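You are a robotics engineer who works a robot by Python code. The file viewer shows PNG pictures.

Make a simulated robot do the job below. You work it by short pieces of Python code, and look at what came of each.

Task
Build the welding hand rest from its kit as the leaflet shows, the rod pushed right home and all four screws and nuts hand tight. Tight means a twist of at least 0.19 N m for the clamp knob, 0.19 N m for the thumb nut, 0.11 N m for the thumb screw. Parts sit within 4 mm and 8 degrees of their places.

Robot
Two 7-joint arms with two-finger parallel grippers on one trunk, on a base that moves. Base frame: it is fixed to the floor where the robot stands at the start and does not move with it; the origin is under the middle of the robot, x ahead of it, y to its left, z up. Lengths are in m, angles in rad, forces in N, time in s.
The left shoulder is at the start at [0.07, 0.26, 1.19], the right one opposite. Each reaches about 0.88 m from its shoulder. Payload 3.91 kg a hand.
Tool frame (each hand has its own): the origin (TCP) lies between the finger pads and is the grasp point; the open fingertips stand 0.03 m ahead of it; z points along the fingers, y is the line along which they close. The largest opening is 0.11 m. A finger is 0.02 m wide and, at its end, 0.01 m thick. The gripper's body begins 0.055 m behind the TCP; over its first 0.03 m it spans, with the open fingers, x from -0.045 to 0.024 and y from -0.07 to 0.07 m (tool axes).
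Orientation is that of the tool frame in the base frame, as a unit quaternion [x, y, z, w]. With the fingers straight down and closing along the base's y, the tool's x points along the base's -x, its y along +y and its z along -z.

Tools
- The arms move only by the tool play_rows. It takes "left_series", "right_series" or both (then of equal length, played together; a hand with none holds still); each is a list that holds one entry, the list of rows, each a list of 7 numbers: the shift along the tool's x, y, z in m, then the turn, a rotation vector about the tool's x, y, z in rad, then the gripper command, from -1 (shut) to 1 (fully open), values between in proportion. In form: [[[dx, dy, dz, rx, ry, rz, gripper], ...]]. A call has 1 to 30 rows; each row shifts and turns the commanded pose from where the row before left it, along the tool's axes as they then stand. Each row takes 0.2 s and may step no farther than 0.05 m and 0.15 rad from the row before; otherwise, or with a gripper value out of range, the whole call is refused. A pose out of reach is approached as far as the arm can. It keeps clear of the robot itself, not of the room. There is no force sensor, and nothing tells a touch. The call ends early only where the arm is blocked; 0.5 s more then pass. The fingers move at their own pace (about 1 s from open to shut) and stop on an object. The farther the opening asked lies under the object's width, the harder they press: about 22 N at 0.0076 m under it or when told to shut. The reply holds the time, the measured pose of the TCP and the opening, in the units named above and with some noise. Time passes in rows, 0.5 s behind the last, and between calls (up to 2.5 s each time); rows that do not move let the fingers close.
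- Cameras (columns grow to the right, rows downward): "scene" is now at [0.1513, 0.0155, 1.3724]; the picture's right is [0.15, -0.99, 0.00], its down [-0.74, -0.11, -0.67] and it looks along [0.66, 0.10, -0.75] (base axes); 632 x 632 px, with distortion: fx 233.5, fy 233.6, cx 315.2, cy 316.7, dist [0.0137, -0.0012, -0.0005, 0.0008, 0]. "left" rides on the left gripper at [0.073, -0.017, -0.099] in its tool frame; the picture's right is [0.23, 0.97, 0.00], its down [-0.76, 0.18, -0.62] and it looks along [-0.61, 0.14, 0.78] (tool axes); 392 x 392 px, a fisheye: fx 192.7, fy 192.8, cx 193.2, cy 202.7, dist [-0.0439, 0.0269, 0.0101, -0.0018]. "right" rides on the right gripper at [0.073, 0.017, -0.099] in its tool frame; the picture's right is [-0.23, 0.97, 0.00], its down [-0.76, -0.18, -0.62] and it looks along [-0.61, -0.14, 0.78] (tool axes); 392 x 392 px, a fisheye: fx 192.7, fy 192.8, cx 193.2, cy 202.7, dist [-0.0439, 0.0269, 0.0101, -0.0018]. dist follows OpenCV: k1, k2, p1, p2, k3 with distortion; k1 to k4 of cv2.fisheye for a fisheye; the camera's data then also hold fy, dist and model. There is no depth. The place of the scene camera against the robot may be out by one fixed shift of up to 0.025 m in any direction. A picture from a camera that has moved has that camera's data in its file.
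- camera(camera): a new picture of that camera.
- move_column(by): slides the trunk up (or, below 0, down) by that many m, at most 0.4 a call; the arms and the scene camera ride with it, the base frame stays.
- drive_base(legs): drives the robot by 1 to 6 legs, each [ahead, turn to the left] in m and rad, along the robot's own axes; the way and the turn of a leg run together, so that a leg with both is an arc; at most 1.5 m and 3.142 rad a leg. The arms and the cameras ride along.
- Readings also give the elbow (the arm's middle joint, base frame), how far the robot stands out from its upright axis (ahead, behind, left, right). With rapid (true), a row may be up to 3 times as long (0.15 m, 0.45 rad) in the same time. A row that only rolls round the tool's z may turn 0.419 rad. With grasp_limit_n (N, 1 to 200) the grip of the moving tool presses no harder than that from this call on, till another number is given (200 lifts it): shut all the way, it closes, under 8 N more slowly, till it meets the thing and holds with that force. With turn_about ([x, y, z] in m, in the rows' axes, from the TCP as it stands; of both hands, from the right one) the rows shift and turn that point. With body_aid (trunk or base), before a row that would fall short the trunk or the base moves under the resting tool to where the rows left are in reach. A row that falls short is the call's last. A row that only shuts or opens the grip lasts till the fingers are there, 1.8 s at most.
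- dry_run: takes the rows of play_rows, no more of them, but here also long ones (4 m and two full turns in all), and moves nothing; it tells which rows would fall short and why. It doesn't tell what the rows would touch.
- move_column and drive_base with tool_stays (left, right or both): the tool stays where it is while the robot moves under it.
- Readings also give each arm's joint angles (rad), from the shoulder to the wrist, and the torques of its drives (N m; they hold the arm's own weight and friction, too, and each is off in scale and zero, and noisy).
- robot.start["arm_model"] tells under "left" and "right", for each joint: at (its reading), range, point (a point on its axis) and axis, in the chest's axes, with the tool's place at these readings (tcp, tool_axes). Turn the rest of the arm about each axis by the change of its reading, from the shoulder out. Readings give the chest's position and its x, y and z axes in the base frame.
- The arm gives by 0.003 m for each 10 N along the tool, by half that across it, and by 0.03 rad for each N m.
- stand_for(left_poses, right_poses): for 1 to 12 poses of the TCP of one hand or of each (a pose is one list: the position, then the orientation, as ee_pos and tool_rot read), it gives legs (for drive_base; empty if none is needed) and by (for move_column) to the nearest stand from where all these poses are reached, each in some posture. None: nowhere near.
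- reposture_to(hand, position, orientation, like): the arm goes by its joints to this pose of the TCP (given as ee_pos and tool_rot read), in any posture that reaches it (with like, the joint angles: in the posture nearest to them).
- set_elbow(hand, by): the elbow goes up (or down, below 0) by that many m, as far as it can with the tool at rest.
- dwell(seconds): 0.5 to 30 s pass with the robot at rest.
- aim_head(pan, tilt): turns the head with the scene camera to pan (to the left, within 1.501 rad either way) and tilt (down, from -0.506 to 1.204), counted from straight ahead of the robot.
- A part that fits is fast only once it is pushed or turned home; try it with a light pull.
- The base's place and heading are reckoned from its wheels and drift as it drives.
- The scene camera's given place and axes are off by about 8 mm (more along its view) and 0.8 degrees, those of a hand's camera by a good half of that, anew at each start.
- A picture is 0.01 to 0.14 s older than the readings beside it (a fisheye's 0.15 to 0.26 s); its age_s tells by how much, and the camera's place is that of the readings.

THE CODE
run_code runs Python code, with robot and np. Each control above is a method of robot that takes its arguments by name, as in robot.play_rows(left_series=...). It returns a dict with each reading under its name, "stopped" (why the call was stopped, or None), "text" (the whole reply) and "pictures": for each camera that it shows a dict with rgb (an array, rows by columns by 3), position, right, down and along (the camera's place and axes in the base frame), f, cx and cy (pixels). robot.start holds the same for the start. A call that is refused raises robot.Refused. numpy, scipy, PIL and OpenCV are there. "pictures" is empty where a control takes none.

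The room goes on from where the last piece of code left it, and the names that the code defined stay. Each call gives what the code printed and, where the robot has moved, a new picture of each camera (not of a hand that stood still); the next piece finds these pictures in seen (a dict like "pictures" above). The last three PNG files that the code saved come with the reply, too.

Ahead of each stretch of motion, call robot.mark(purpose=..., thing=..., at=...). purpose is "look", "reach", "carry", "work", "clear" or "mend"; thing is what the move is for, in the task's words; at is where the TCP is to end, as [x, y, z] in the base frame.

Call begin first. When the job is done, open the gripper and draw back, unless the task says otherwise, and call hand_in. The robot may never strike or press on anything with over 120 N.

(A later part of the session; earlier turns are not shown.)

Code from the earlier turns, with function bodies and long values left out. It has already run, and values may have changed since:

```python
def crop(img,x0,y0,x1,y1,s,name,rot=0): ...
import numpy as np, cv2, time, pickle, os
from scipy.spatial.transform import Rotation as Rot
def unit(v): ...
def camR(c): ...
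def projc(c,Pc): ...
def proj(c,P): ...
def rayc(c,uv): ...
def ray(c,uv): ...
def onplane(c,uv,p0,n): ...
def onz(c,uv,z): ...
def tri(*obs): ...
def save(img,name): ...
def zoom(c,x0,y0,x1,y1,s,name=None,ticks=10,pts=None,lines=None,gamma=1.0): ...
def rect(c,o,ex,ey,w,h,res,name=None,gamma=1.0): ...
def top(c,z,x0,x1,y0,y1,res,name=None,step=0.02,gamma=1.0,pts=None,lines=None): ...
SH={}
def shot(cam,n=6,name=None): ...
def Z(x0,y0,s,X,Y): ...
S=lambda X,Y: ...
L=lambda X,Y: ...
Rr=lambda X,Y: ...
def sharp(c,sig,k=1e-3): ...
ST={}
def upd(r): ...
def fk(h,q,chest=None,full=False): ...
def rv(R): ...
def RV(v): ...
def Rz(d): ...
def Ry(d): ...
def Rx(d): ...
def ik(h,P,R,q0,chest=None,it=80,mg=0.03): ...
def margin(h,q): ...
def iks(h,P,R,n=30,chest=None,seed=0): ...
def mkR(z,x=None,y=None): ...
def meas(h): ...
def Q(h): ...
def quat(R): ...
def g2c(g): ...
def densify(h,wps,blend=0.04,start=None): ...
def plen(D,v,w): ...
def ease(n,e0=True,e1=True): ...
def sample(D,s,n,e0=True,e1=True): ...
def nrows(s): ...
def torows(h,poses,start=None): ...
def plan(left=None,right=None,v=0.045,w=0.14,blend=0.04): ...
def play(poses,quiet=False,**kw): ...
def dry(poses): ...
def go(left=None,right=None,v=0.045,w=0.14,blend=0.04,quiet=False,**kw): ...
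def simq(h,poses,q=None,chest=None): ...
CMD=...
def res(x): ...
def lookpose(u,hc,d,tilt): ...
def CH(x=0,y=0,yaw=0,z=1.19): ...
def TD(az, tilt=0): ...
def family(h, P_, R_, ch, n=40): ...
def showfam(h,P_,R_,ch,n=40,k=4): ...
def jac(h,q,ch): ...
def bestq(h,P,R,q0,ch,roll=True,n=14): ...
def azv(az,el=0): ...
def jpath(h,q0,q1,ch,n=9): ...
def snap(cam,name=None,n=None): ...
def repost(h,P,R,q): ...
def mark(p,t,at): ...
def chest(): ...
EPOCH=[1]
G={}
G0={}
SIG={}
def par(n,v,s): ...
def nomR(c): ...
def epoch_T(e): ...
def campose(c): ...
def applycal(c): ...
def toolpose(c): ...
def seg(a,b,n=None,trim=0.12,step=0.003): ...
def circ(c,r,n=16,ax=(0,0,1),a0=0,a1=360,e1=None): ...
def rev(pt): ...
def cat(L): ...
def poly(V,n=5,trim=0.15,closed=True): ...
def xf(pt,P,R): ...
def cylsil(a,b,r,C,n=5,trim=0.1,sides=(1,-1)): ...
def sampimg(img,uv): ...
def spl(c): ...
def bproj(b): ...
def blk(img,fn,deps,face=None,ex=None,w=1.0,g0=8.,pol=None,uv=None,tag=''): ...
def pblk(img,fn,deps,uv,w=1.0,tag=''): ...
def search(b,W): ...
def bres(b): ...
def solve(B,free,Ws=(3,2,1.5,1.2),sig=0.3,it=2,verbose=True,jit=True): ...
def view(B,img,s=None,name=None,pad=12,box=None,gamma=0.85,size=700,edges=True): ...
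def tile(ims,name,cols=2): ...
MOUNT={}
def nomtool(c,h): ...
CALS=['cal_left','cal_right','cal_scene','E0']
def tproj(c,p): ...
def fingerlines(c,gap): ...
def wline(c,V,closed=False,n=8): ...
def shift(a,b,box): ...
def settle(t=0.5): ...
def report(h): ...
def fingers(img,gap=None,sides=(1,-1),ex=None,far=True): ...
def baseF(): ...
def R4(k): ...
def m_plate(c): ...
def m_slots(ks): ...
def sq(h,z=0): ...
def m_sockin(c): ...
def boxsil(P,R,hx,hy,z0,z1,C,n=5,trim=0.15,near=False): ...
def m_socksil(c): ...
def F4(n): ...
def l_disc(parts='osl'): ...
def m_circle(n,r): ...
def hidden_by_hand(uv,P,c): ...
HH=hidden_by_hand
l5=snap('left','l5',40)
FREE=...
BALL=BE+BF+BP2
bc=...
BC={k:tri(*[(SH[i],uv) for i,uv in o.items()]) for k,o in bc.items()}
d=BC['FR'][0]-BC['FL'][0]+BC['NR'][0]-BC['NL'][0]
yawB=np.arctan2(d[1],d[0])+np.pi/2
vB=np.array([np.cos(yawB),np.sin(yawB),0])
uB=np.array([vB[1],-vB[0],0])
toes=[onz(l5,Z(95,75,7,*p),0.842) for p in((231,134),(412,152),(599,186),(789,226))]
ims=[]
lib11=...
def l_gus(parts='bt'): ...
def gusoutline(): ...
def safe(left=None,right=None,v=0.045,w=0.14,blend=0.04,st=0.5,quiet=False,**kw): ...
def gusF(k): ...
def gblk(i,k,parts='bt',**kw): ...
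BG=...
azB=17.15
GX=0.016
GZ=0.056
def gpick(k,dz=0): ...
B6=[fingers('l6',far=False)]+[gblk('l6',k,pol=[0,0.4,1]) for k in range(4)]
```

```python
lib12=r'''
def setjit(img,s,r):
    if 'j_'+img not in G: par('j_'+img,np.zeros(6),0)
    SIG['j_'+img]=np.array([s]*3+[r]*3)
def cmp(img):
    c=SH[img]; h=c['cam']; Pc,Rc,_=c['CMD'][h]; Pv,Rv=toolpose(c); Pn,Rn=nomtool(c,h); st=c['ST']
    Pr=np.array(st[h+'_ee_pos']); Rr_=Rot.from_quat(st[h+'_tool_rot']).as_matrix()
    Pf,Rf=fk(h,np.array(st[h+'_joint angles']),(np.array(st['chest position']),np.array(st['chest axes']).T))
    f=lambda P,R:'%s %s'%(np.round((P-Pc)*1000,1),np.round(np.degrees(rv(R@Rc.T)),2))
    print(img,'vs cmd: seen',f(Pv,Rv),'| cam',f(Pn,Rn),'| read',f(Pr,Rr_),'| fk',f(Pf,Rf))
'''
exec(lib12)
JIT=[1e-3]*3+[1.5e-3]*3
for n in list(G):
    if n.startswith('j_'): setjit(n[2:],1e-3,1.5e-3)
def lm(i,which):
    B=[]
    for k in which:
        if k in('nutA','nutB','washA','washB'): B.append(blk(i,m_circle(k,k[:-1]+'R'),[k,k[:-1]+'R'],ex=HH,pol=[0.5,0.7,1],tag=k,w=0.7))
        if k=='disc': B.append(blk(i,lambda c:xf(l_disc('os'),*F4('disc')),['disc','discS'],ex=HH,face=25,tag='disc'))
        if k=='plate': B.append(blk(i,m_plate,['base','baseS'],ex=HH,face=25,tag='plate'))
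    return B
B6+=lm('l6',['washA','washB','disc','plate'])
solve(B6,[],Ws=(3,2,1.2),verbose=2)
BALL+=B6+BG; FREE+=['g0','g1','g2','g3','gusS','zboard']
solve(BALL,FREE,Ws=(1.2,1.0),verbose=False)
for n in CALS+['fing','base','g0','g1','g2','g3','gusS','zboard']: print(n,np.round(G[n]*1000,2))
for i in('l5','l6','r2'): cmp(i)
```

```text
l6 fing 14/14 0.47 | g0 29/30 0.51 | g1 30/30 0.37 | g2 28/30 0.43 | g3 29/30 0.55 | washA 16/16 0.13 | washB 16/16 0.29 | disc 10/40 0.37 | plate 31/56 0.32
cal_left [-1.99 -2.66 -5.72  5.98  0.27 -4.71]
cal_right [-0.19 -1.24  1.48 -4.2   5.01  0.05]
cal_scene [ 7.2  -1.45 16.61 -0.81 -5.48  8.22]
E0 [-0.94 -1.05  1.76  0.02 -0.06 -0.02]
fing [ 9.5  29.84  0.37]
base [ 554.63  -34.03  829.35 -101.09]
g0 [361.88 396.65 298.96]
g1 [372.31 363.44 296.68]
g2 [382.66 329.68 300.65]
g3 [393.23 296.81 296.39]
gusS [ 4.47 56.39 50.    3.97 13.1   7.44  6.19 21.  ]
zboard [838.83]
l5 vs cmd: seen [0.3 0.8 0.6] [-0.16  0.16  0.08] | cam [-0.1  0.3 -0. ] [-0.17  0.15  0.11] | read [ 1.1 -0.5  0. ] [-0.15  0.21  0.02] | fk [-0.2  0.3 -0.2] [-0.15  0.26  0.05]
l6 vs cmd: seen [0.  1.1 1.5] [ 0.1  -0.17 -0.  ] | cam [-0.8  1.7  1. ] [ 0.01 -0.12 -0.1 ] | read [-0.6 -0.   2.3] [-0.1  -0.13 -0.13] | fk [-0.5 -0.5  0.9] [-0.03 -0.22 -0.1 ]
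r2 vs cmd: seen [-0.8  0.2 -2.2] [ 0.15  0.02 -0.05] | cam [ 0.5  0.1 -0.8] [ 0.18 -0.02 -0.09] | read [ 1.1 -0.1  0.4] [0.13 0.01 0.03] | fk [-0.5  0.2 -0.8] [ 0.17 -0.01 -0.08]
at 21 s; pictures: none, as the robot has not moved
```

```python
lib13=r'''
def corr(img,P,R,rot=True):
    """the command that brings the tool, as seen in img, to P,R"""
    c=SH[img]; Pc,Rc,_=c['CMD'][c['cam']]; Pv,Rv=toolpose(c)
    return np.array(P)+(Pc-Pv),(RV(rv(Rc@Rv.T))@R if rot else R)
def grip(h,g,st=0.0,**kw):
    P,R,_=CMD[h]; r=play({h:[(P,R,g)]},True,**kw)
    if st: settle(st)
    report(h); return r
def intool(img,P): 
    Pv,Rv=toolpose(SH[img]); return (np.array(P)-Pv)@Rv
'''
exec(lib13)
print(intool('l6',gpick(3))*1000)
P_,R_=corr('l6',gpick(3),TD(azB),rot=False)
safe(left=[(P_,R_,0.018)],v=0.02,st=0)
grip('left',0.0,st=0.5)
l7=snap('left','l7'); B7=[gblk('l7',k,pol=[0,0.4,1]) for k in range(3)]+lm('l7',['washA','washB','plate'])
solve(B7,[],Ws=(3,2,1.2)); cmp('l7')
B7g=[gblk('l7',3,'b',pol=[0,0.4,1])]
tile([view(B7+B7g,'l7',size=1000,edges=False,box=(50,90,250,230))],'a.png',1)
```

```text
[-0.798   0.7585 41.3968]
left P [0.4091 0.3025 0.8955] err mm [0.6 2.  2.2] (read [0.2 0.4 1. ] ) rot err deg [ 0.02 -0.06 -0.07] gap 0.0186 
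   q [ 1.17  1.07 -1.98  2.04 -0.94 -0.49 -0.19] tq [13.71  4.15  7.86  3.53  0.01  0.03  0.01]
left P [0.4091 0.3022 0.8954] err mm [0.7 1.8 2.1] (read [0.3 0.1 0.9] ) rot err deg [ 0.   -0.08 -0.05] gap 0.0047 
   q [ 1.17  1.07 -1.98  2.04 -0.94 -0.49 -0.19] tq [14.26  4.56  7.74  3.32 -0.01  0.07 -0.02]
  l7 g0 27/30 0.41 | g1 30/30 0.47 | g2 30/30 0.46 | washA 16/16 0.16 | washB 16/16 0.21 | plate 26/56 0.37
l7 vs cmd: seen [0.5 1.3 1.2] [ 0.07 -0.09  0.04] | cam [0.7 1.8 2.1] [ 0.   -0.08 -0.05] | read [0.3 0.1 0.9] [ 0.02 -0.11 -0.13] | fk [-0.2 -0.3  0.8] [ 0.   -0.11 -0.08]
at 24 s; pictures: scene, left, a.png
```

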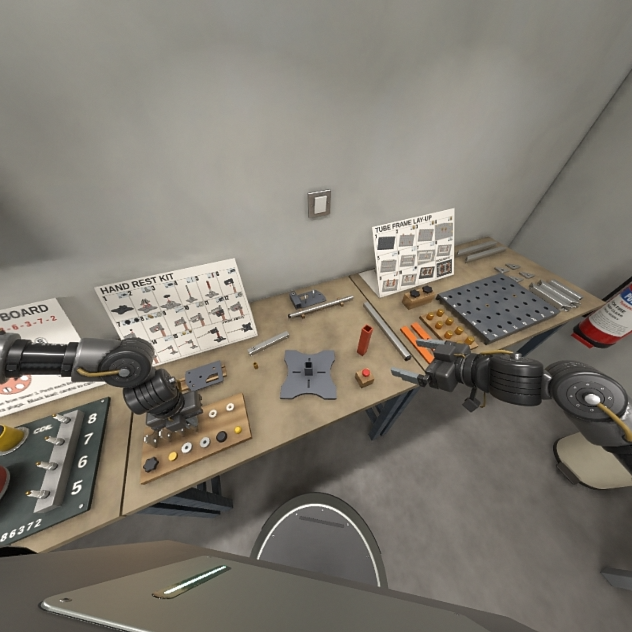

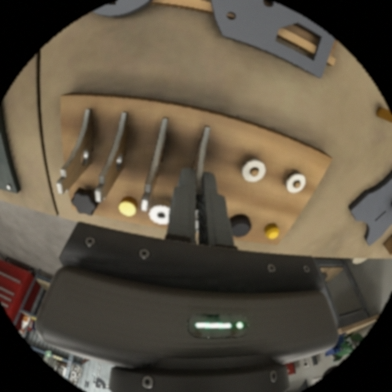

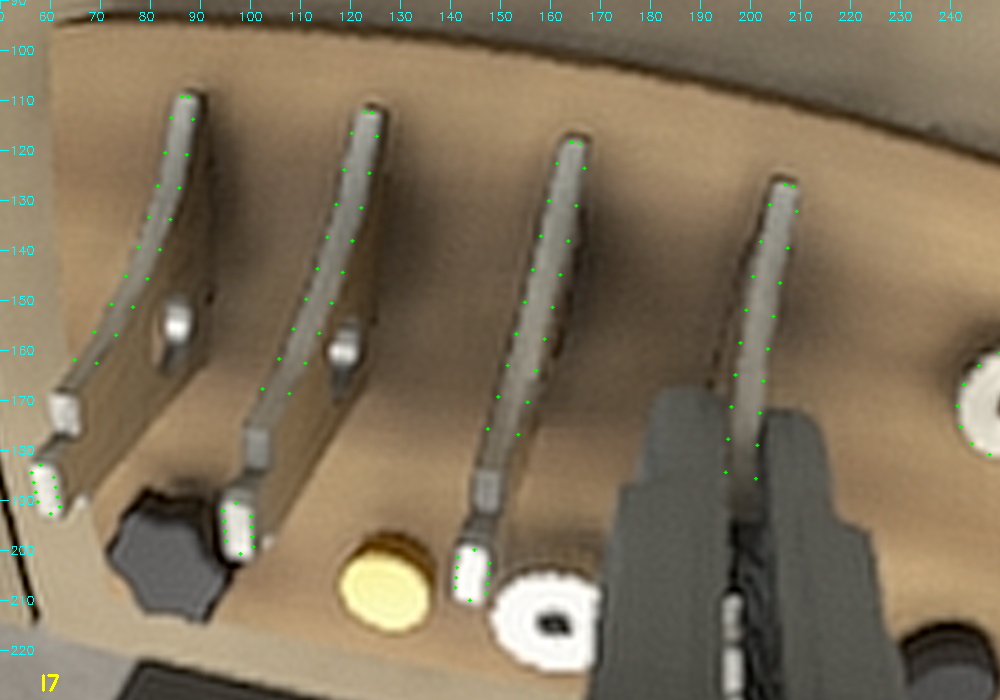

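```python
lib14=r'''
def hold(name,img,P,R,sp=0.002,sr=0.02):
    """in-hand pose of a part whose world pose in img is P,R"""
    Pt,Rt=toolpose(SH[img]); HOLD[name]=Rt.T@R; par(name,np.r_[Rt.T@(P-Pt),0,0,0],np.r_[np.ones(3)*sp,np.ones(3)*sr])
def heldF(name,img):
    Pt,Rt=toolpose(SH[img]); x=G[name]; return Pt+Rt@x[:3],Rt@RV(x[3:])@HOLD[name]
def toolfor(name,P,R):
    x=G[name]; Rt=R@(RV(x[3:])@HOLD[name]).T; return np.array(P)-Rt@x[:3],Rt
def hblk(i,himg,name,lfn,deps=(),**kw):
    if 'j_'+himg not in G: par('j_'+himg,np.zeros(6),JIT)
    return blk(i,lambda c:xf(lfn(c),*heldF(name,himg)),[name,'j_'+himg]+list(deps),**kw)
'''
exec(lib14); HOLD={}
hold('hg3','l7',*gusF(3),sp=[0.0005,0.0003,0.0005],sr=0.005); print(G['hg3']*1000)
def slotF(k,out=0,up=0):
    P_,R_=baseF(); R_=R_@R4(k); return P_+R_@np.array([0.013+out,0,up]),R_
Pt,Rt=toolfor('hg3',*slotF(0,0.004,0.062)); Rt=TD(np.degrees(G['base'][3]))
P0=CMD['left'][0]
mark('carry','gusset',toolfor('hg3',*slotF(0))[0])
safe(left=[(P0+[0,0,0.016],None,None,0)],v=0.008,st=0,quiet=True)
safe(left=[(P0+[0,0,0.06],None,None,0.03),(Pt+[0.0,0.05,0.012],Rt,None,0.04),(Pt,Rt)])
l8=snap('left','l8'); r8=snap('right','r8'); s8=snap('scene','s8')
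def basebl(i,ks,sock=True):
    B=lm(i,['plate'])
    if ks: B.append(blk(i,m_slots(ks),['base','slot'],pol=[-1,-1,-1],tag='slots',w=0.7,ex=HH))
    return B
B8=basebl('l8',(1,3))+basebl('r8',(0,2,3))+[hblk('l8','l8','hg3',lambda c:l_gus('b'),['gusS'],ex=HH,g0=6,tag='hg')]
tile([view(B8,'l8',size=900,edges=False),zoom(r8,205,60,285,145,10,gamma=0.7)],'a.png')
```

```text
[-16.5701   0.1487  55.6645   0.       0.       0.    ]
left P [ 0.5862 -0.037   0.9509] err mm [-1.7  0.3  3.9] (read [ 0.3 -1.   3.3] ) rot err deg [0.02 0.08 0.32] gap 0.0047 
   q [ 1.4   0.1  -1.9   1.11 -1.19  0.   -0.4 ] tq [29.11  0.34  9.27 -0.08 -0.01  0.04 -0.03]
at 28 s; pictures: scene, left, a.png
```

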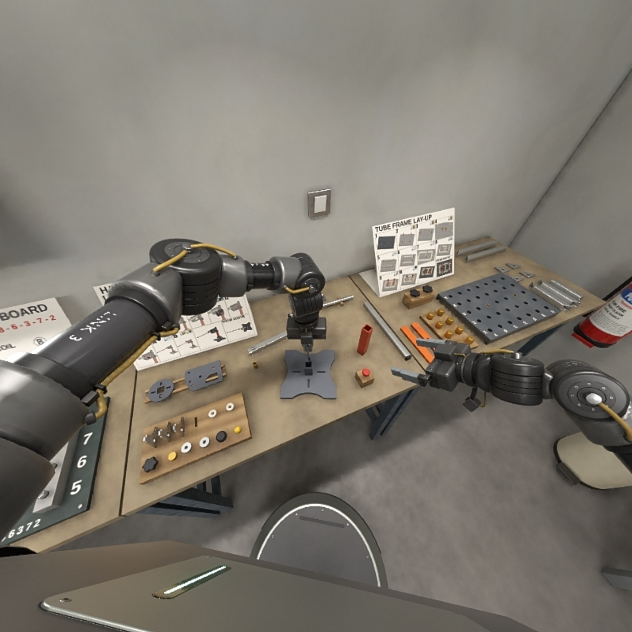

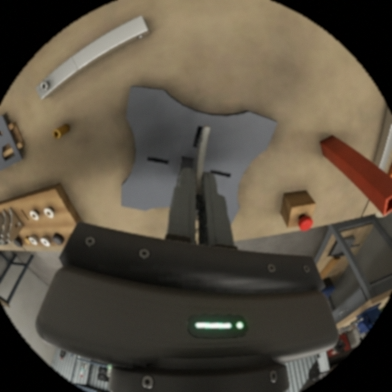

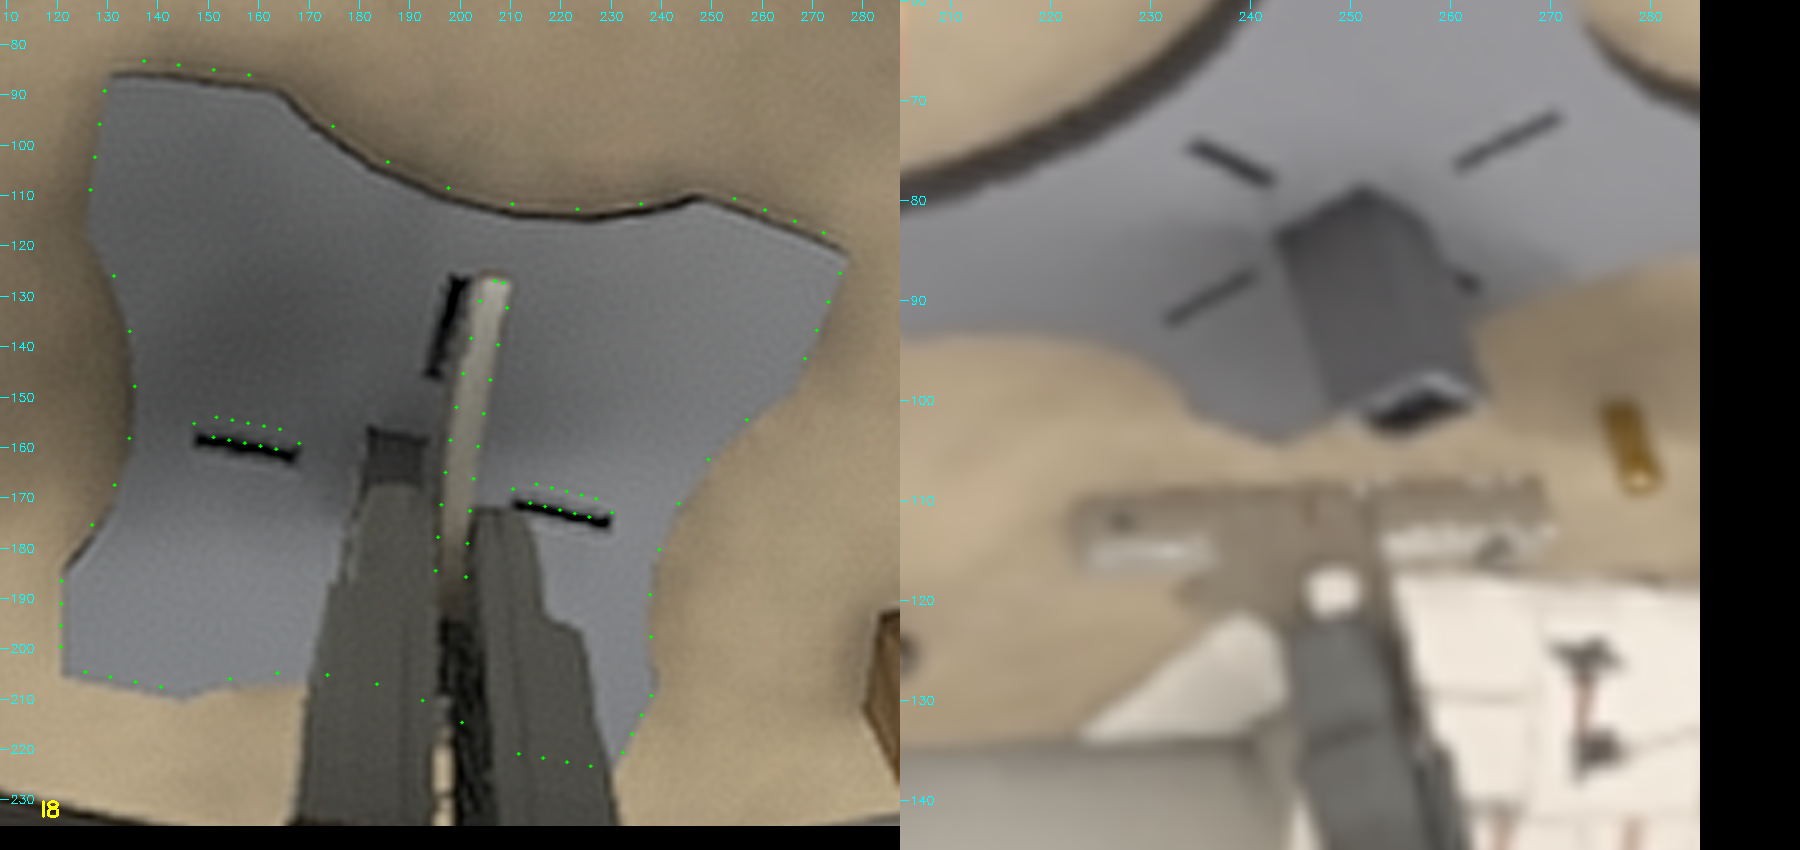

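```python
setjit('l8',0.003,0.003)
solve(B8[:2],[],Ws=(5,3,2,1.2)); cmp('l8')
B8+=[blk('l8',lambda c:xf(cat([seg([G['slot'][0],G['slot'][2],0],[G['slot'][1],G['slot'][2],0],6)]),*baseF()),['base','slot'],pol=[-1,-1,-1],tag='sl0')][:0]
BALL+=B7+B8
for n in list(G):
    if n.startswith('j_'): setjit(n[2:],1.3e-3,1.5e-3)
solve(BALL,FREE,Ws=(1.5,1.0),verbose=False)
for n in CALS+['fing','base','baseS','slot','sock','gusS','zboard','nutA','washB']: print(n,np.round(G[n]*1000,2))
for i in('l5','l6','l7','l8','r2','r8'): cmp(i)
solve([b for b in B8 if b['tag']=='hg'],['hg3'],Ws=(1.5,1),jit=False)
Pg,Rg=heldF('hg3','l8'); Ps,Rs=slotF(0); print('gusset in slot frame',(Pg-Ps)@Rs*1000,np.degrees(rv(Rs.T@Rg)))
applycal(s8)
ims=[]
for c in(r8,s8):
    im=np.ascontiguousarray(rect(c,Pg+Rg@[-0.015,-0.002,0.04],Rg[:,0],-Rg[:,2],0.08,0.06,0.0001,gamma=0.8).astype(np.uint8))
    for t in range(5,80,10): cv2.line(im,(t*10,0),(t*10,8),(0,255,255)); cv2.putText(im,str(t-15),(t*10-8,20),0,0.4,(0,255,255))
    for t in range(0,60,10): cv2.line(im,(0,t*10),(8,t*10),(0,255,255)); cv2.putText(im,str(40-t),(10,t*10+4),0,0.4,(0,255,255))
    ims.append(im)
tile([ims[0],view(B8,'l8',size=800,box=(140,115,240,190))],'a.png')
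```

```text
l8 plate 31/56 0.28 | slots 21/24 0.70
l8 vs cmd: seen [1.7 0.  2.7] [0.03 0.05 0.19] | cam [-1.7  0.3  3.9] [0.02 0.08 0.32] | read [ 0.3 -1.   3.3] [0.   0.   0.29] | fk [ 0.1 -0.3  2.6] [0.03 0.02 0.23]
cal_left [-1.89 -2.6  -5.71  6.83 -0.4  -4.37]
cal_right [-0.16 -1.24  1.48 -3.96  4.81  0.35]
cal_scene [ 7.01 -1.58 16.44 -1.11 -5.19  8.98]
E0 [-0.97 -0.86  1.28  0.04 -0.08  0.02]
fing [ 9.51 29.92  0.39]
base [ 554.08  -34.01  829.89 -101.63]
baseS [90.09 40.98 17.67]
slot [28.19 55.77  2.71]
sock [12.52  9.37 49.53]
gusS [ 4.47 56.63 50.    4.05 13.53  8.24  5.64 21.35]
zboard [838.76]
nutA [351.24 308.   854.21]
washB [451.38 210.26 850.18]
l5 vs cmd: seen [0.1 0.6 1. ] [-0.18  0.18  0.06] | cam [-0.1  0.3 -0. ] [-0.17  0.15  0.11] | read [ 1.1 -0.5  0. ] [-0.15  0.21  0.02] | fk [-0.2  0.3 -0.2] [-0.15  0.26  0.05]
l6 vs cmd: seen [-0.1  0.9  2.1] [ 0.08 -0.15 -0.02] | cam [-0.8  1.7  1. ] [ 0.01 -0.12 -0.1 ] | read [-0.6 -0.   2.3] [-0.1  -0.13 -0.13] | fk [-0.5 -0.5  0.9] [-0.03 -0.22 -0.1 ]
l7 vs cmd: seen [0.2 1.2 1.8] [ 0.04 -0.09  0.02] | cam [0.7 1.8 2.1] [ 0.   -0.08 -0.05] | read [0.3 0.1 0.9] [ 0.02 -0.11 -0.13] | fk [-0.2 -0.3  0.8] [ 0.   -0.11 -0.08]
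l8 vs cmd: seen [1.  0.  3.4] [0.02 0.04 0.26] | cam [-1.7  0.3  3.9] [0.02 0.08 0.32] | read [ 0.3 -1.   3.3] [0.   0.   0.29] | fk [ 0.1 -0.3  2.6] [0.03 0.02 0.23]
r2 vs cmd: seen [-1.3  0.2 -1.9] [ 0.18 -0.01 -0.06] | cam [ 0.5  0.1 -0.8] [ 0.18 -0.02 -0.09] | read [ 1.1 -0.1  0.4] [0.13 0.01 0.03] | fk [-0.5  0.2 -0.8] [ 0.17 -0.01 -0.08]
r8 vs cmd: seen [-1.   0.2 -2. ] [ 0.17  0.03 -0.07] | cam [ 0.1 -1.  -0.8] [ 0.18 -0.02 -0.1 ] | read [ 0.9 -0.3 -0.2] [ 0.17  0.08 -0.1 ] | fk [ 0.2  0.3 -1. ] [ 0.21 -0.02 -0.06]
hg3        [-16.56   0.21  55.62   0.92  -0.13  -0.32] +- [0.22 0.18 0.48 4.65 4.9  4.03]
  l8 hg 14/20 0.45
gusset in slot frame [ 5.3595  0.0766 64.9538] [0.0284 0.1568 0.1033]
at 28 s; pictures: a.png
```

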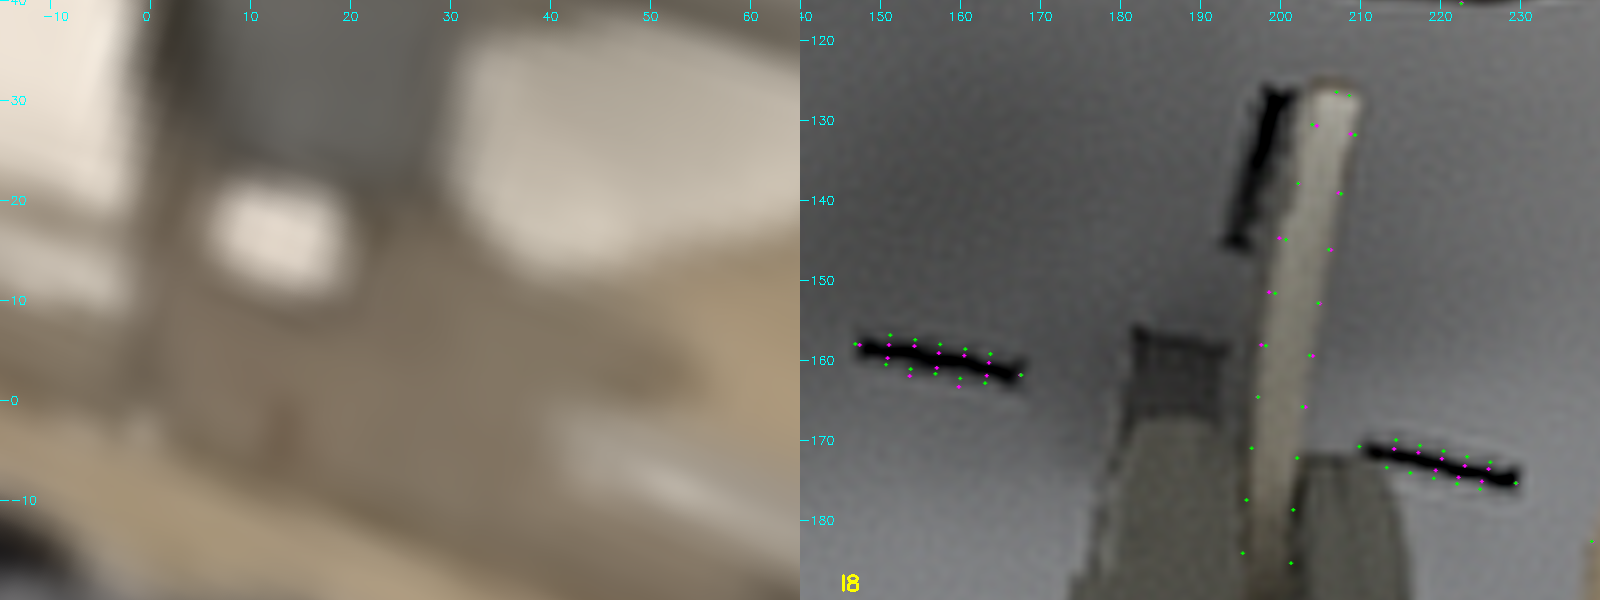

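```python
def slotlines(z=0):
    r0,r1,hw=G['slot']; P_,R_=baseF(); L=[]
    for k in range(4): L.append((np.array([[r0,-hw,z],[r1,-hw,z],[r1,hw,z],[r0,hw,z],[r0,-hw,z]])@R4(k).T)@R_.T+P_)
    L.append(np.array(sq(G['sock'][0])+sq(G['sock'][0])[:1])@R_.T+P_); return L
raw=shot('left',30); raw.update({k:l8[k] for k in('position','right','down','along')})
b=G['base']
tile([top(raw,b[2],b[0]-0.02,b[0]+0.07,b[1]-0.065,b[1]+0.065,0.00016,gamma=0.7),top(l8,b[2],b[0]-0.02,b[0]+0.07,b[1]-0.065,b[1]+0.065,0.00016,gamma=0.7,lines=slotlines())],'a.png')
print(l8['position'])
```

```text
[ 0.6686 -0.0247  1.0523]
at 28 s; pictures: a.png
```

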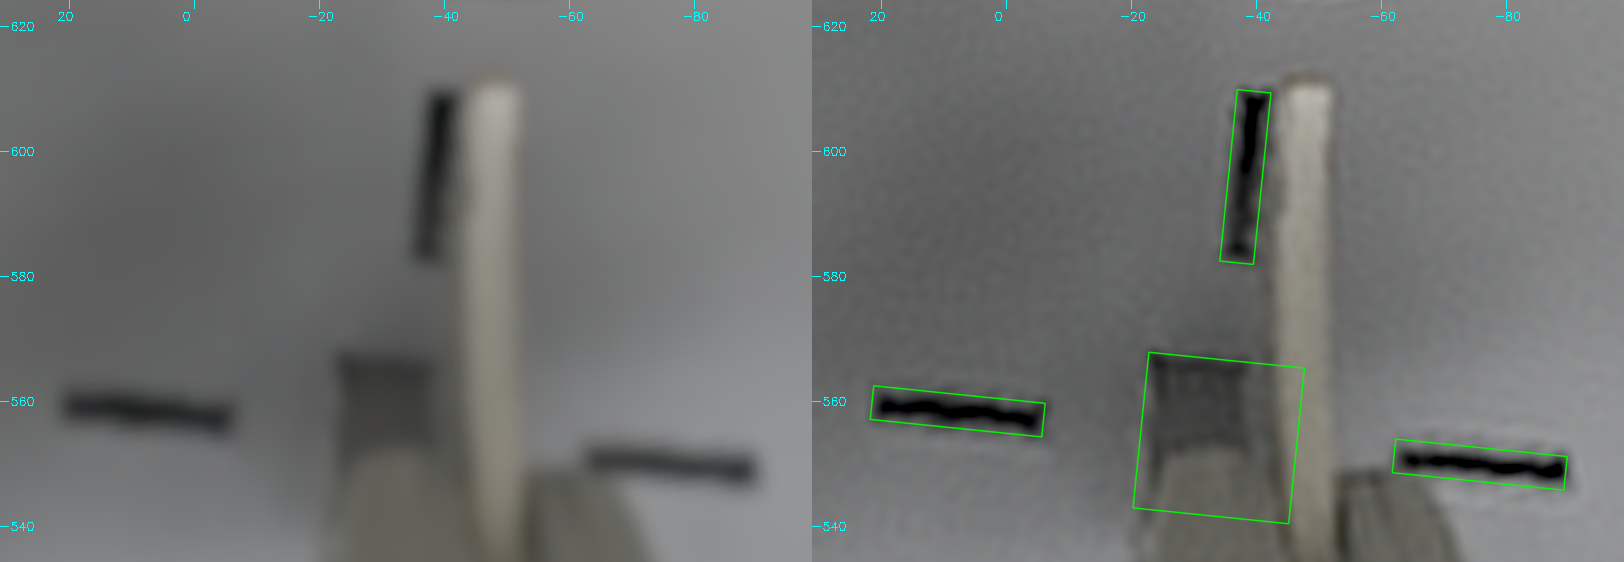

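```python
def edgeprofile(c,b,gam):
    S=np.stack([__import__('scipy.ndimage').ndimage.spline_filter(((c['rgb'][...,k].clip(0,255)/255)**gam).astype(float),3) for k in range(3)],-1)
    d=np.arange(-4,4.01,0.25); e=b['e'][b['wt']>0]; n=b['n'][b['wt']>0]
    pr=sampimg(S,e[:,None]+d[None,:,None]*n[:,None]).mean(2); pr=np.where((pr[:,-1]>pr[:,0])[:,None],pr,pr[:,::-1]).mean(0)
    g=np.gradient(pr,d); w=np.clip(g,0,None); m=(w*d).sum()/w.sum(); sd=np.sqrt((w*(d-m)**2).sum()/w.sum()); return round(m,3),round(sd,3),round((w*(d-m)**3).sum()/w.sum()/sd**3,3),np.round(g[::2]/g.max(),2)
def lineblk(c,a,b):
    a=np.array(a,float);b=np.array(b,float); t=unit(b-a); n=np.array([-t[1],t[0]]); e=np.linspace(a,b,25)
    return dict(e=e,n=np.tile(n,(25,1)),wt=np.ones(25))
SH['raw']=dict(l8,rgb=raw['rgb'],name='raw'); SH['raw'].pop('_spl',None)
# gripper body edge against the bench in the raw left picture, and finger against wall in the right
zoom(raw,225,215,305,275,8,'a.png')
for c,a,b in((raw,(243,246.6),(283,250.0)),(r8,(150,245.5),(230,237.0))):
    bl=lineblk(c,a,b); S=spl(dict(c,**{})) if False else None
    Sx=np.stack([__import__('scipy.ndimage').ndimage.spline_filter(c['rgb'][...,k].astype(float),3) for k in range(3)],-1)
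    d=np.arange(-4,4.01,0.05); pr=sampimg(Sx,bl['e'][:,None]+d[None,:,None]*bl['n'][:,None]).mean(2)
    i=np.abs(np.gradient(pr,axis=1)).argmax(1); bl['e']=bl['e']+d[i][:,None]*bl['n']; print(pr[12,::16])
    for gam in(1,2.2): print(gam,edgeprofile(c,bl,gam))
```

```text
[107.9584 107.1313 106.2683 105.5345 104.8388 104.4847 104.5386 103.6647  99.2613  87.8997  69.9726]
1 (np.float64(0.123), np.float64(1.051), np.float64(0.309), array([-0.02, -0.03, -0.03,  0.  ,  0.12,  0.37,  0.67,  0.91,  1.  ,  0.91,  0.69,  0.43,  0.22,  0.08,  0.02,  0.01,  0.02]))
2.2 (np.float64(0.441), np.float64(1.033), np.float64(0.177), array([-0.01, -0.01, -0.01,  0.  ,  0.06,  0.19,  0.41,  0.69,  0.92,  1.  ,  0.87,  0.6 ,  0.32,  0.12,  0.04,  0.02,  0.03]))
[168.0105 168.3792 168.5677 168.6495 169.4267 172.3382 167.8333 135.8396  90.6503  50.3951  29.8683]
1 (np.float64(0.048), np.float64(0.81), np.float64(0.069), array([ 0.  , -0.  , -0.03, -0.06, -0.01,  0.21,  0.54,  0.86,  1.  ,  0.87,  0.56,  0.25,  0.07, -0.02, -0.04, -0.03, -0.02]))
2.2 (np.float64(0.429), np.float64(0.733), np.float64(-0.078), array([-0.  , -0.  , -0.  , -0.01, -0.  ,  0.03,  0.18,  0.5 ,  0.85,  1.  ,  0.8 ,  0.41,  0.12, -0.03, -0.07, -0.05, -0.03]))
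at 28 s; pictures: a.png
```

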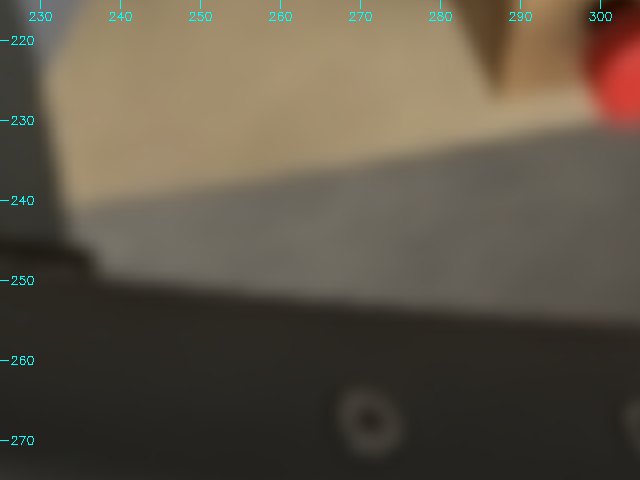

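```python
lib15=r'''
def snap(cam,name=None,n=None):
    n=n or {'left':20,'right':8,'scene':6}[cam]
    c=shot(cam,n)
    if cam=='left': c=sharp(c,0.85,3e-4)
    if cam=='right': c=sharp(c,0.45,3e-4)
    c['ST']=dict(ST); c['CMD']=dict(CMD); c['epoch']=EPOCH[0]; c['name']=name
    c['nom']={k:np.array(c[k]) for k in('position','right','down','along')}
    if cam!='scene':
        # three readings of the same pose with separate noise: take their mean
        Pn,Rn=nomtool(c,cam); Pr,Rr_=meas(cam); Pf,Rf=fk(cam,Q(cam)); c['cam0']=dict(c['nom'])
        P=(Pn+Pr+Pf)/3; R=RV((rv(Rr_@Rn.T)+rv(Rf@Rn.T))/3)@Rn; Rc=R@MOUNT[cam][1]
        c['nom']=dict(position=P+R@MOUNT[cam][0],right=Rc[:,0],down=Rc[:,1],along=Rc[:,2])
    if name:
        SH[name]=c
        for D in(G,G0,SIG): D.pop('j_'+name,None)
    return applycal(c)
def plane(c,P,ex,ey,x0,x1,y0,y1,res,gamma=0.8,lines=None,step=10):
    """rectified view in mm about P: ex to the right, ey up"""
    ex=np.array(ex,float); ey=np.array(ey,float)
    im=np.ascontiguousarray(rect(c,P+ex*x0/1e3+ey*y1/1e3,ex,-ey,(x1-x0)/1e3,(y1-y0)/1e3,res/1e3,gamma=gamma).astype(np.uint8))
    for t in range(int(np.ceil(x0/step))*step,int(x1),step): X=int(round((t-x0)/res)); cv2.line(im,(X,0),(X,8),(0,255,255)); cv2.putText(im,str(t),(X-8,20),0,0.4,(0,255,255))
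    for t in range(int(np.ceil(y0/step))*step,int(y1),step): Y=int(round((y1-t)/res)); cv2.line(im,(0,Y),(8,Y),(0,255,255)); cv2.putText(im,str(t),(10,Y+4),0,0.4,(0,255,255))
    for L in (lines or []):
        L=np.array(L,float); q=np.round(np.stack([(L[:,0]-x0)/res,(y1-L[:,1])/res],1)*16).astype(np.int32); cv2.polylines(im,[q],False,(0,255,0),1,cv2.LINE_AA,4)
    return im
'''
exec(lib15)
# re-base the earlier hand pictures on the mean of the readings
for n in('l0','r0','l5','l6','l7','l8','r2','r8'):
    c=SH[n]; h=c['cam']; st=c['ST']; Pv,Rv=toolpose(c)
    Pn,Rn=nomtool(c,h); Pr=np.array(st[h+'_ee_pos']); Rr_=Rot.from_quat(st[h+'_tool_rot']).as_matrix(); Pf,Rf=fk(h,np.array(st[h+'_joint angles']),(np.array(st['chest position']),np.array(st['chest axes']).T))
    P_=(Pn+Pr+Pf)/3; R_=RV((rv(Rr_@Rn.T)+rv(Rf@Rn.T))/3)@Rn; Rc=R_@MOUNT[h][1]; c['cam0']=c['nom']
    c['nom']=dict(position=P_+R_@MOUNT[h][0],right=Rc[:,0],down=Rc[:,1],along=Rc[:,2]); c.pop('_nR',None)
    G['j_'+n][:3]+=c['cam0']['position']-c['nom']['position']; G['j_'+n][3:]+=rv(Rn@R_.T); setjit(n,8e-4,1.2e-3)
JIT=[8e-4]*3+[1.2e-3]*3
Bs8=lm('s8',['nutA','nutB','washA','washB','disc','plate']); Bl8=lm('l8',['washA','washB','nutB']); BALL+=Bs8+Bl8
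solve(BALL,FREE,Ws=(2,1.2,1.0),verbose=False)
for n in CALS+['base','gusS']: print(n,np.round(G[n]*1000,2))
for n in G:
    if n.startswith('j_'): print(n,np.round(G[n]*1000,2))
P_,R_=gusF(3)
tile([plane(SH[i],P_,R_[:,0],R_[:,1],-10,70,-20,20,0.12,lines=[[(15,-4),(15,4)],[(43,-4),(43,4)]]) for i in('s8','l8')],'a.png')
```

```text
cal_left [-1.92 -2.37 -6.26  7.13 -0.23 -4.72]
cal_right [-0.34 -0.99  1.04 -3.21  5.94  0.26]
cal_scene [ 7.52 -2.59 15.75 -1.79 -4.82  8.67]
E0 [-0.29 -0.15  0.59  0.05 -0.09 -0.01]
base [ 553.97  -34.45  830.25 -100.91]
gusS [ 4.47 56.63 50.    3.97 13.51  8.15  5.4  21.14]
j_s0 [-0.89 -1.02 -0.13  0.02  0.46  0.3 ]
j_l0 [-0.12  0.01  0.29  0.73 -0.53 -0.75]
j_r0 [ 0.44  0.36 -0.31 -0.39 -0.94  0.36]
j_l5 [ 0.03 -0.09  0.74 -0.72  0.34 -1.02]
j_s1 [ 0.63  0.62 -1.06  0.23 -0.23 -0.38]
j_r2 [-0.86 -0.06 -0.83 -0.15  0.36  0.16]
j_l4 [-0. -0.  0.  0.  0. -0.]
j_l6 [ 0.46 -0.21  0.38  1.45 -0.19  1.02]
j_l7 [-0.04 -0.03  0.12  0.14 -0.24  0.72]
j_l8 [ 0.81 -0.04  0.04  0.11 -0.44  0.33]
j_r8 [-0.74  0.23 -0.64 -0.59  0.68  0.77]
j_s8 [ 0.22  0.03  0.42 -0.14 -0.13  0.01]
at 28 s; pictures: a.png
```

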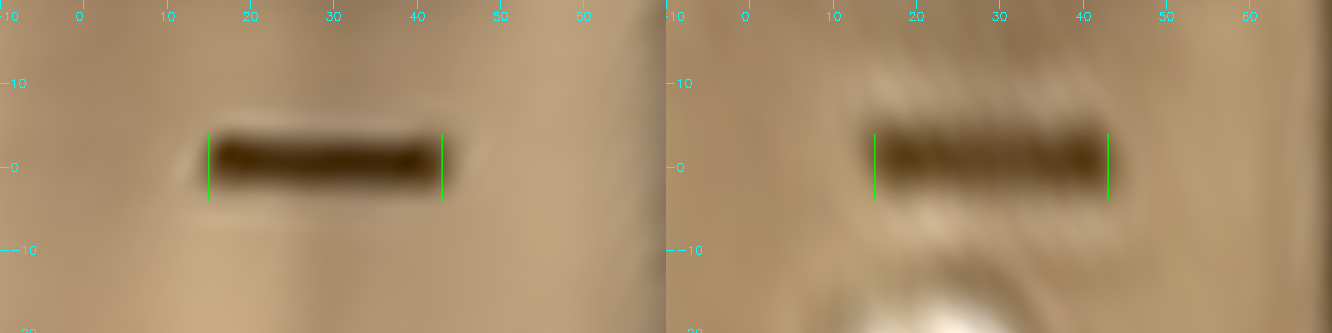

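```python
lib16=r'''
def aim(img,name,P,R,rot=True):
    Pt,Rt=toolfor(name,P,R)
    if not rot: Rt=toolpose(SH[img])[1]; Pt=np.array(P)-Rt@G[name][:3]
    return corr(img,Pt,Rt)
def rel(name,img,P,R):
    Pg,Rg=heldF(name,img); d=(Pg-P)@R*1000; a=np.degrees(rv(R.T@Rg)); print(name,'in place frame mm',np.round(d,2),'deg',np.round(a,2)); return d,a
def m_sockfoot(k):
    def fn(c):
        so=G['sock'][0]; return xf(xf(cat([seg([so,-so,0],[so,so,0],8,0.1)]),0,R4(k)),*baseF())
    return fn
'''
exec(lib16)
def gcheck(img,name,k,ks,pic=True,Ws=(3,2,1.2,1)):
    snap('left',img,28)
    ex=lambda uv,P,c:HH(uv,P,c)|((np.abs(uv[:,0]-(207-(uv[:,1]-126)*0.14))<7)&(uv[:,1]>122))
    B=[blk(img,m_plate,['base','baseS'],ex=ex,face=35,tag='plate')]
    if ks: B.append(blk(img,m_slots(ks),['base','slot'],pol=[-1,-1,-1],tag='slots',w=0.7,ex=ex))
    solve(B,[],Ws=Ws)
    Bh=[hblk(img,img,name,lambda c:l_gus('b'),['gusS'],ex=HH,g0=6,pol=[1,1,0.7],tag='hg')]
    solve(Bh,[name],Ws=(1.5,1),jit=False); cmp(img); rel(name,img,*slotF(k))
    if pic: tile([view(B+Bh,img,size=800),view(B+Bh,img,size=700,box=(165,110,235,180))],'a.png')
    return B
solve([b for b in B8 if b['tag']=='hg'],['hg3'],Ws=(1.5,1),jit=False); rel('hg3','l8',*slotF(0))
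Pa,Ra=aim('l8','hg3',*slotF(0,0.003,0.035)); Pb,Rb=aim('l8','hg3',*slotF(0,0.0003,0.012))
safe(left=[(Pa,Ra,None,0.01),(Pb,Rb)],v=0.014)
B9=gcheck('l9','hg3',0,(1,3))
```

```text
hg3        [-16.56   0.23  55.62   1.05  -0.11  -0.1 ] +- [0.22 0.18 0.48 4.65 4.9  4.03]
  l8 hg 14/20 0.45
hg3 in place frame mm [ 4.95 -0.   64.43] deg [0.04 0.13 0.08]
left P [ 0.5836 -0.0349  0.8948] err mm [0.4 1.9 0.2] (read [ 0.2  0.9 -0.4] ) rot err deg [ 0.09  0.15 -0.18] gap 0.0047 
   q [ 1.31  0.06 -1.95  0.98 -1.1  -0.01 -0.48] tq [28.77  0.26  8.42 -0.12 -0.02  0.08 -0.02]
  l9 plate 32/56 0.27 | slots 17/24 0.35
hg3        [-16.5    0.28  55.63   3.01  -0.66  -2.46] +- [0.22 0.18 0.48 4.64 4.9  4.07]
  l9 hg 14/20 0.46
l9 vs cmd: seen [1.6 1.  0.9] [ 0.06  0.11 -0.18] | cam [ 0.7  1.5 -0.2] [ 0.09  0.14 -0.13] | read [ 0.2  0.9 -0.4] [ 0.06  0.12 -0.08] | fk [ 1.3  1.7 -0.4] [ 0.11  0.14 -0.14]
hg3 in place frame mm [1.32 1.66 9.66] deg [ 0.14  0.14 -0.35]
at 30 s; pictures: scene, left, a.png
```

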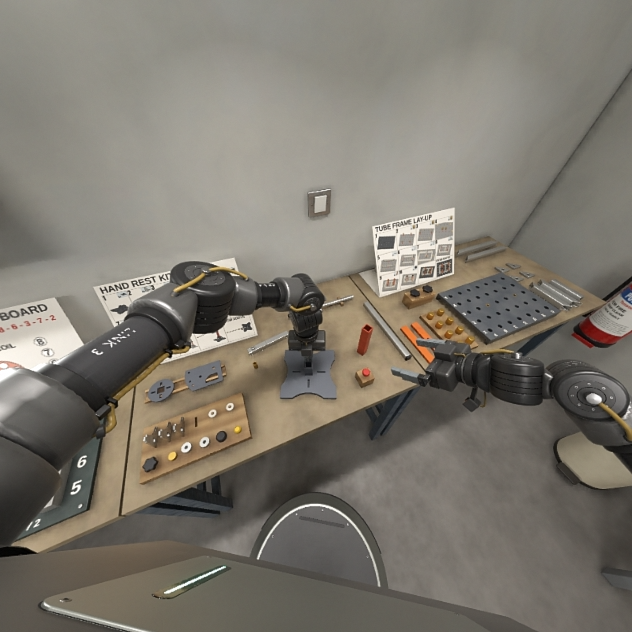

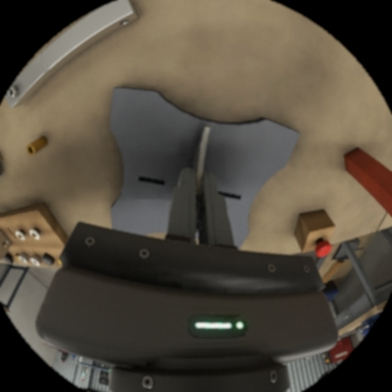

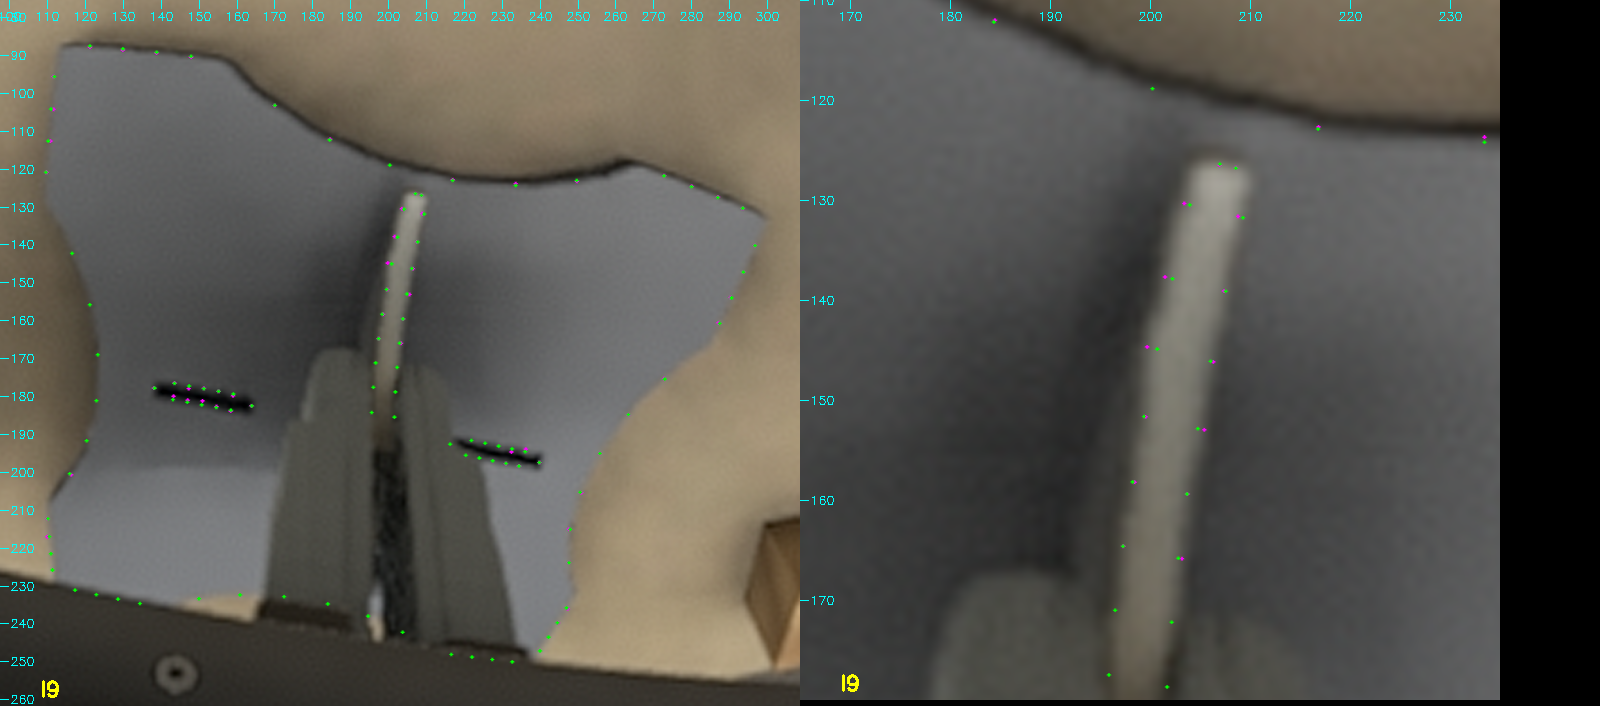

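```python
Pb,Rb=aim('l9','hg3',*slotF(0,0.0001,0.009)); print((Pb-CMD['left'][0])*1000)
safe(left=[(Pb,Rb)],v=0.01)
B10=gcheck('l10','hg3',0,(1,3),pic=False)
```

```text
[-1.487  -1.2789 -0.6201]
left P [ 0.5838 -0.0358  0.8956] err mm [2.1 2.3 1.6] (read [0.7 0.7 0.8] ) rot err deg [ 0.16 -0.07  0.03] gap 0.0047 
   q [ 1.31  0.07 -1.94  0.99 -1.1  -0.02 -0.46] tq [28.08  0.05  8.58 -0.26 -0.05  0.04 -0.03]
  l10 plate 33/56 0.32 | slots 14/24 0.28
hg3        [-16.52   0.28  55.61   2.43  -0.42  -1.18] +- [0.22 0.18 0.48 4.64 4.9  3.98]
  l10 hg 14/20 0.43
l10 vs cmd: seen [2.  1.7 1.4] [ 0.1  -0.17 -0.02] | cam [1.5 1.4 0.9] [ 0.1  -0.16  0.05] | read [0.7 0.7 0.8] [ 0.07 -0.21  0.03] | fk [1.7 1.1 0.5] [ 0.08 -0.19  0.09]
hg3 in place frame mm [0.69 0.75 9.4 ] deg [ 0.04 -0.29  0.09]
at 31 s; pictures: scene
```

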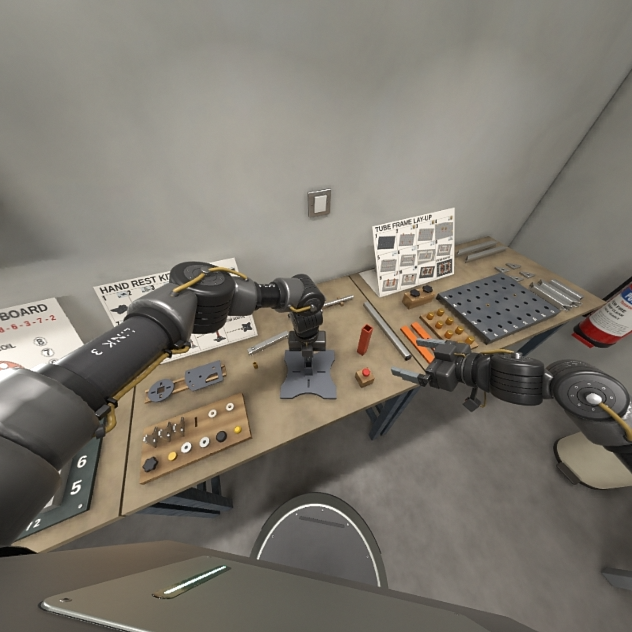

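```python
Pa,Ra=aim('l10','hg3',*slotF(0,0.0,0.0088),rot=False); Pb,Rb=aim('l10','hg3',*slotF(0,0.0,0.003),rot=False)
safe(left=[(Pa,Ra,None,0),(Pb,Rb)],v=0.003)
B11=gcheck('l11','hg3',0,(1,3),pic=False)
```

```text
left P [ 0.5821 -0.0385  0.8884] err mm [1.2 0.2 0.8] (read [ 1.   0.5 -0.1] ) rot err deg [ 0.26 -0.38 -0.05] gap 0.0047 
   q [ 1.29  0.05 -1.95  0.97 -1.09 -0.02 -0.47] tq [26.14 -0.55  8.73  1.1   0.04  0.5  -0.01]
  l11 plate 30/56 0.32 | slots 16/24 0.28
hg3        [-16.52   0.28  55.61   2.12  -0.33  -0.66] +- [0.22 0.18 0.48 4.62 4.9  4.01]
  l11 hg 14/20 0.38
l11 vs cmd: seen [2.  0.6 0.3] [ 0.22 -0.33 -0.05] | cam [1.1 0.3 0.1] [ 0.22 -0.32 -0.03] | read [ 1.   0.5 -0.1] [ 0.18 -0.33  0.03] | fk [ 1.2  0.3 -0.3] [ 0.21 -0.25 -0.06]
hg3 in place frame mm [ 0.25 -0.94  1.94] deg [ 0.15 -0.44  0.03]
at 33 s; pictures: scene, left
```

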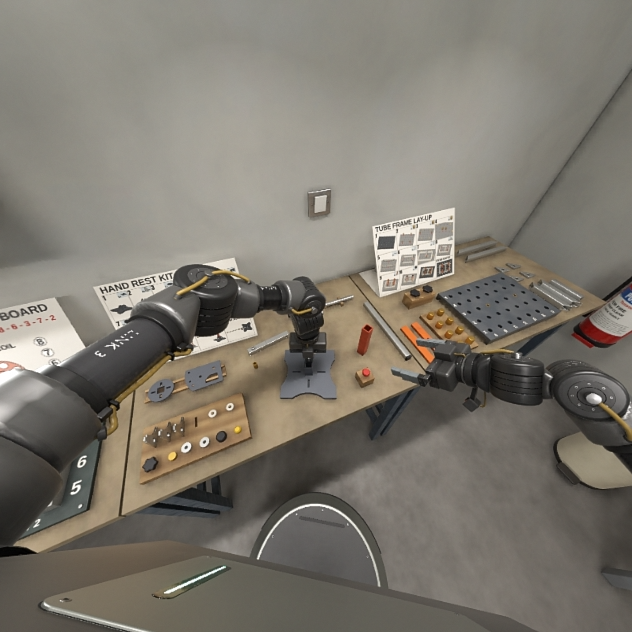

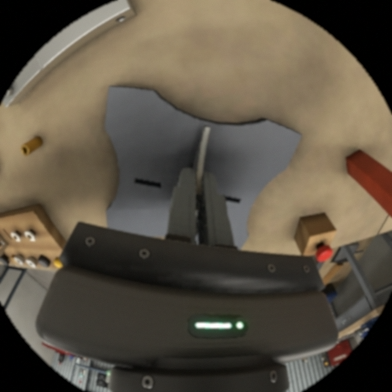

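```python
lib17=r'''
def TQ(h): return np.array(ST[h+'_joint torques'],float)
TSD=np.array([0.9,0.9,0.4,0.4,0.07,0.06,0.03])
def wrench(h,t0,at=None,show=True):
    """force of the hand on the room at point at, from the change in the torques since t0"""
    p,Rt,pts,axs=fk(h,Q(h),None,True); at=p if at is None else np.array(at)
    J=np.hstack([np.cross(axs,at-pts),axs]); d=TQ(h)-t0
    pr=np.array([30,30,30,0.12,0.12,0.2]); A=np.vstack([J/TSD[:,None],np.diag(1/pr)]); w=np.linalg.lstsq(A,np.r_[d/TSD,np.zeros(6)],rcond=None)[0]
    if show: print('   push N',np.round(w[:3],1),'Nm',np.round(w[3:],2),'dtq',np.round(d,2))
    return w
'''
exec(lib17)
t0=np.array(SH['l10']['ST']['left_joint torques']); wrench('left',t0,slotF(0,0.029)[0])
Pb,Rb=aim('l11','hg3',*slotF(0,0.0,-0.002),rot=False); Pb=Pb-slotF(0)[1][:,1]*0.0005; print((Pb-CMD['left'][0])*1000)
mark('work','gusset',Pb)
safe(left=[(Pb,Rb)],v=0.002); wrench('left',t0,slotF(0,0.029)[0])
B12=gcheck('l12','hg3',0,(1,3),pic=False); r12=snap('right','r12')
tile([zoom(SH['l12'],165,110,235,180,9,gamma=0.7),zoom(r12,215,65,285,135,9,gamma=0.7)],'a.png')
```

```text
push N [-1.8 -1.  -2. ] Nm [ 0.01 -0.05  0.03] dtq [-1.94 -0.6   0.15  1.36  0.09  0.46  0.02]
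[-0.2009  0.4643 -3.9411]
left P [ 0.5824 -0.0374  0.8864] err mm [1.6 0.8 2.7] (read [0.9 0.1 2.4] ) rot err deg [ 0.27 -0.29 -0.02] gap 0.0047 
   q [ 1.29  0.05 -1.95  0.96 -1.09 -0.02 -0.47] tq [22.7  -0.83  7.84  1.93 -0.09  0.68 -0.01]
   push N [-2.6 -1.1 -7.5] Nm [ 0.04 -0.1   0.03] dtq [-5.38 -0.88 -0.74  2.19 -0.04  0.64  0.02]
  l12 plate 31/56 0.30 | slots 16/24 0.34
hg3        [-16.47   0.33  55.63   2.82  -0.57  -0.82] +- [0.22 0.18 0.48 4.61 4.9  3.98]
  l12 hg 14/20 0.36
l12 vs cmd: seen [2.4 0.4 3.1] [ 0.22 -0.34 -0.03] | cam [1.5 0.4 2.4] [ 0.23 -0.32  0.03] | read [0.9 0.1 2.4] [ 0.18 -0.33  0.03] | fk [2.2 0.3 2.1] [ 0.24 -0.34  0.08]
hg3 in place frame mm [ 0.5  -0.73  0.74] deg [ 0.19 -0.43  0.05]
at 34 s; pictures: scene, a.png
```

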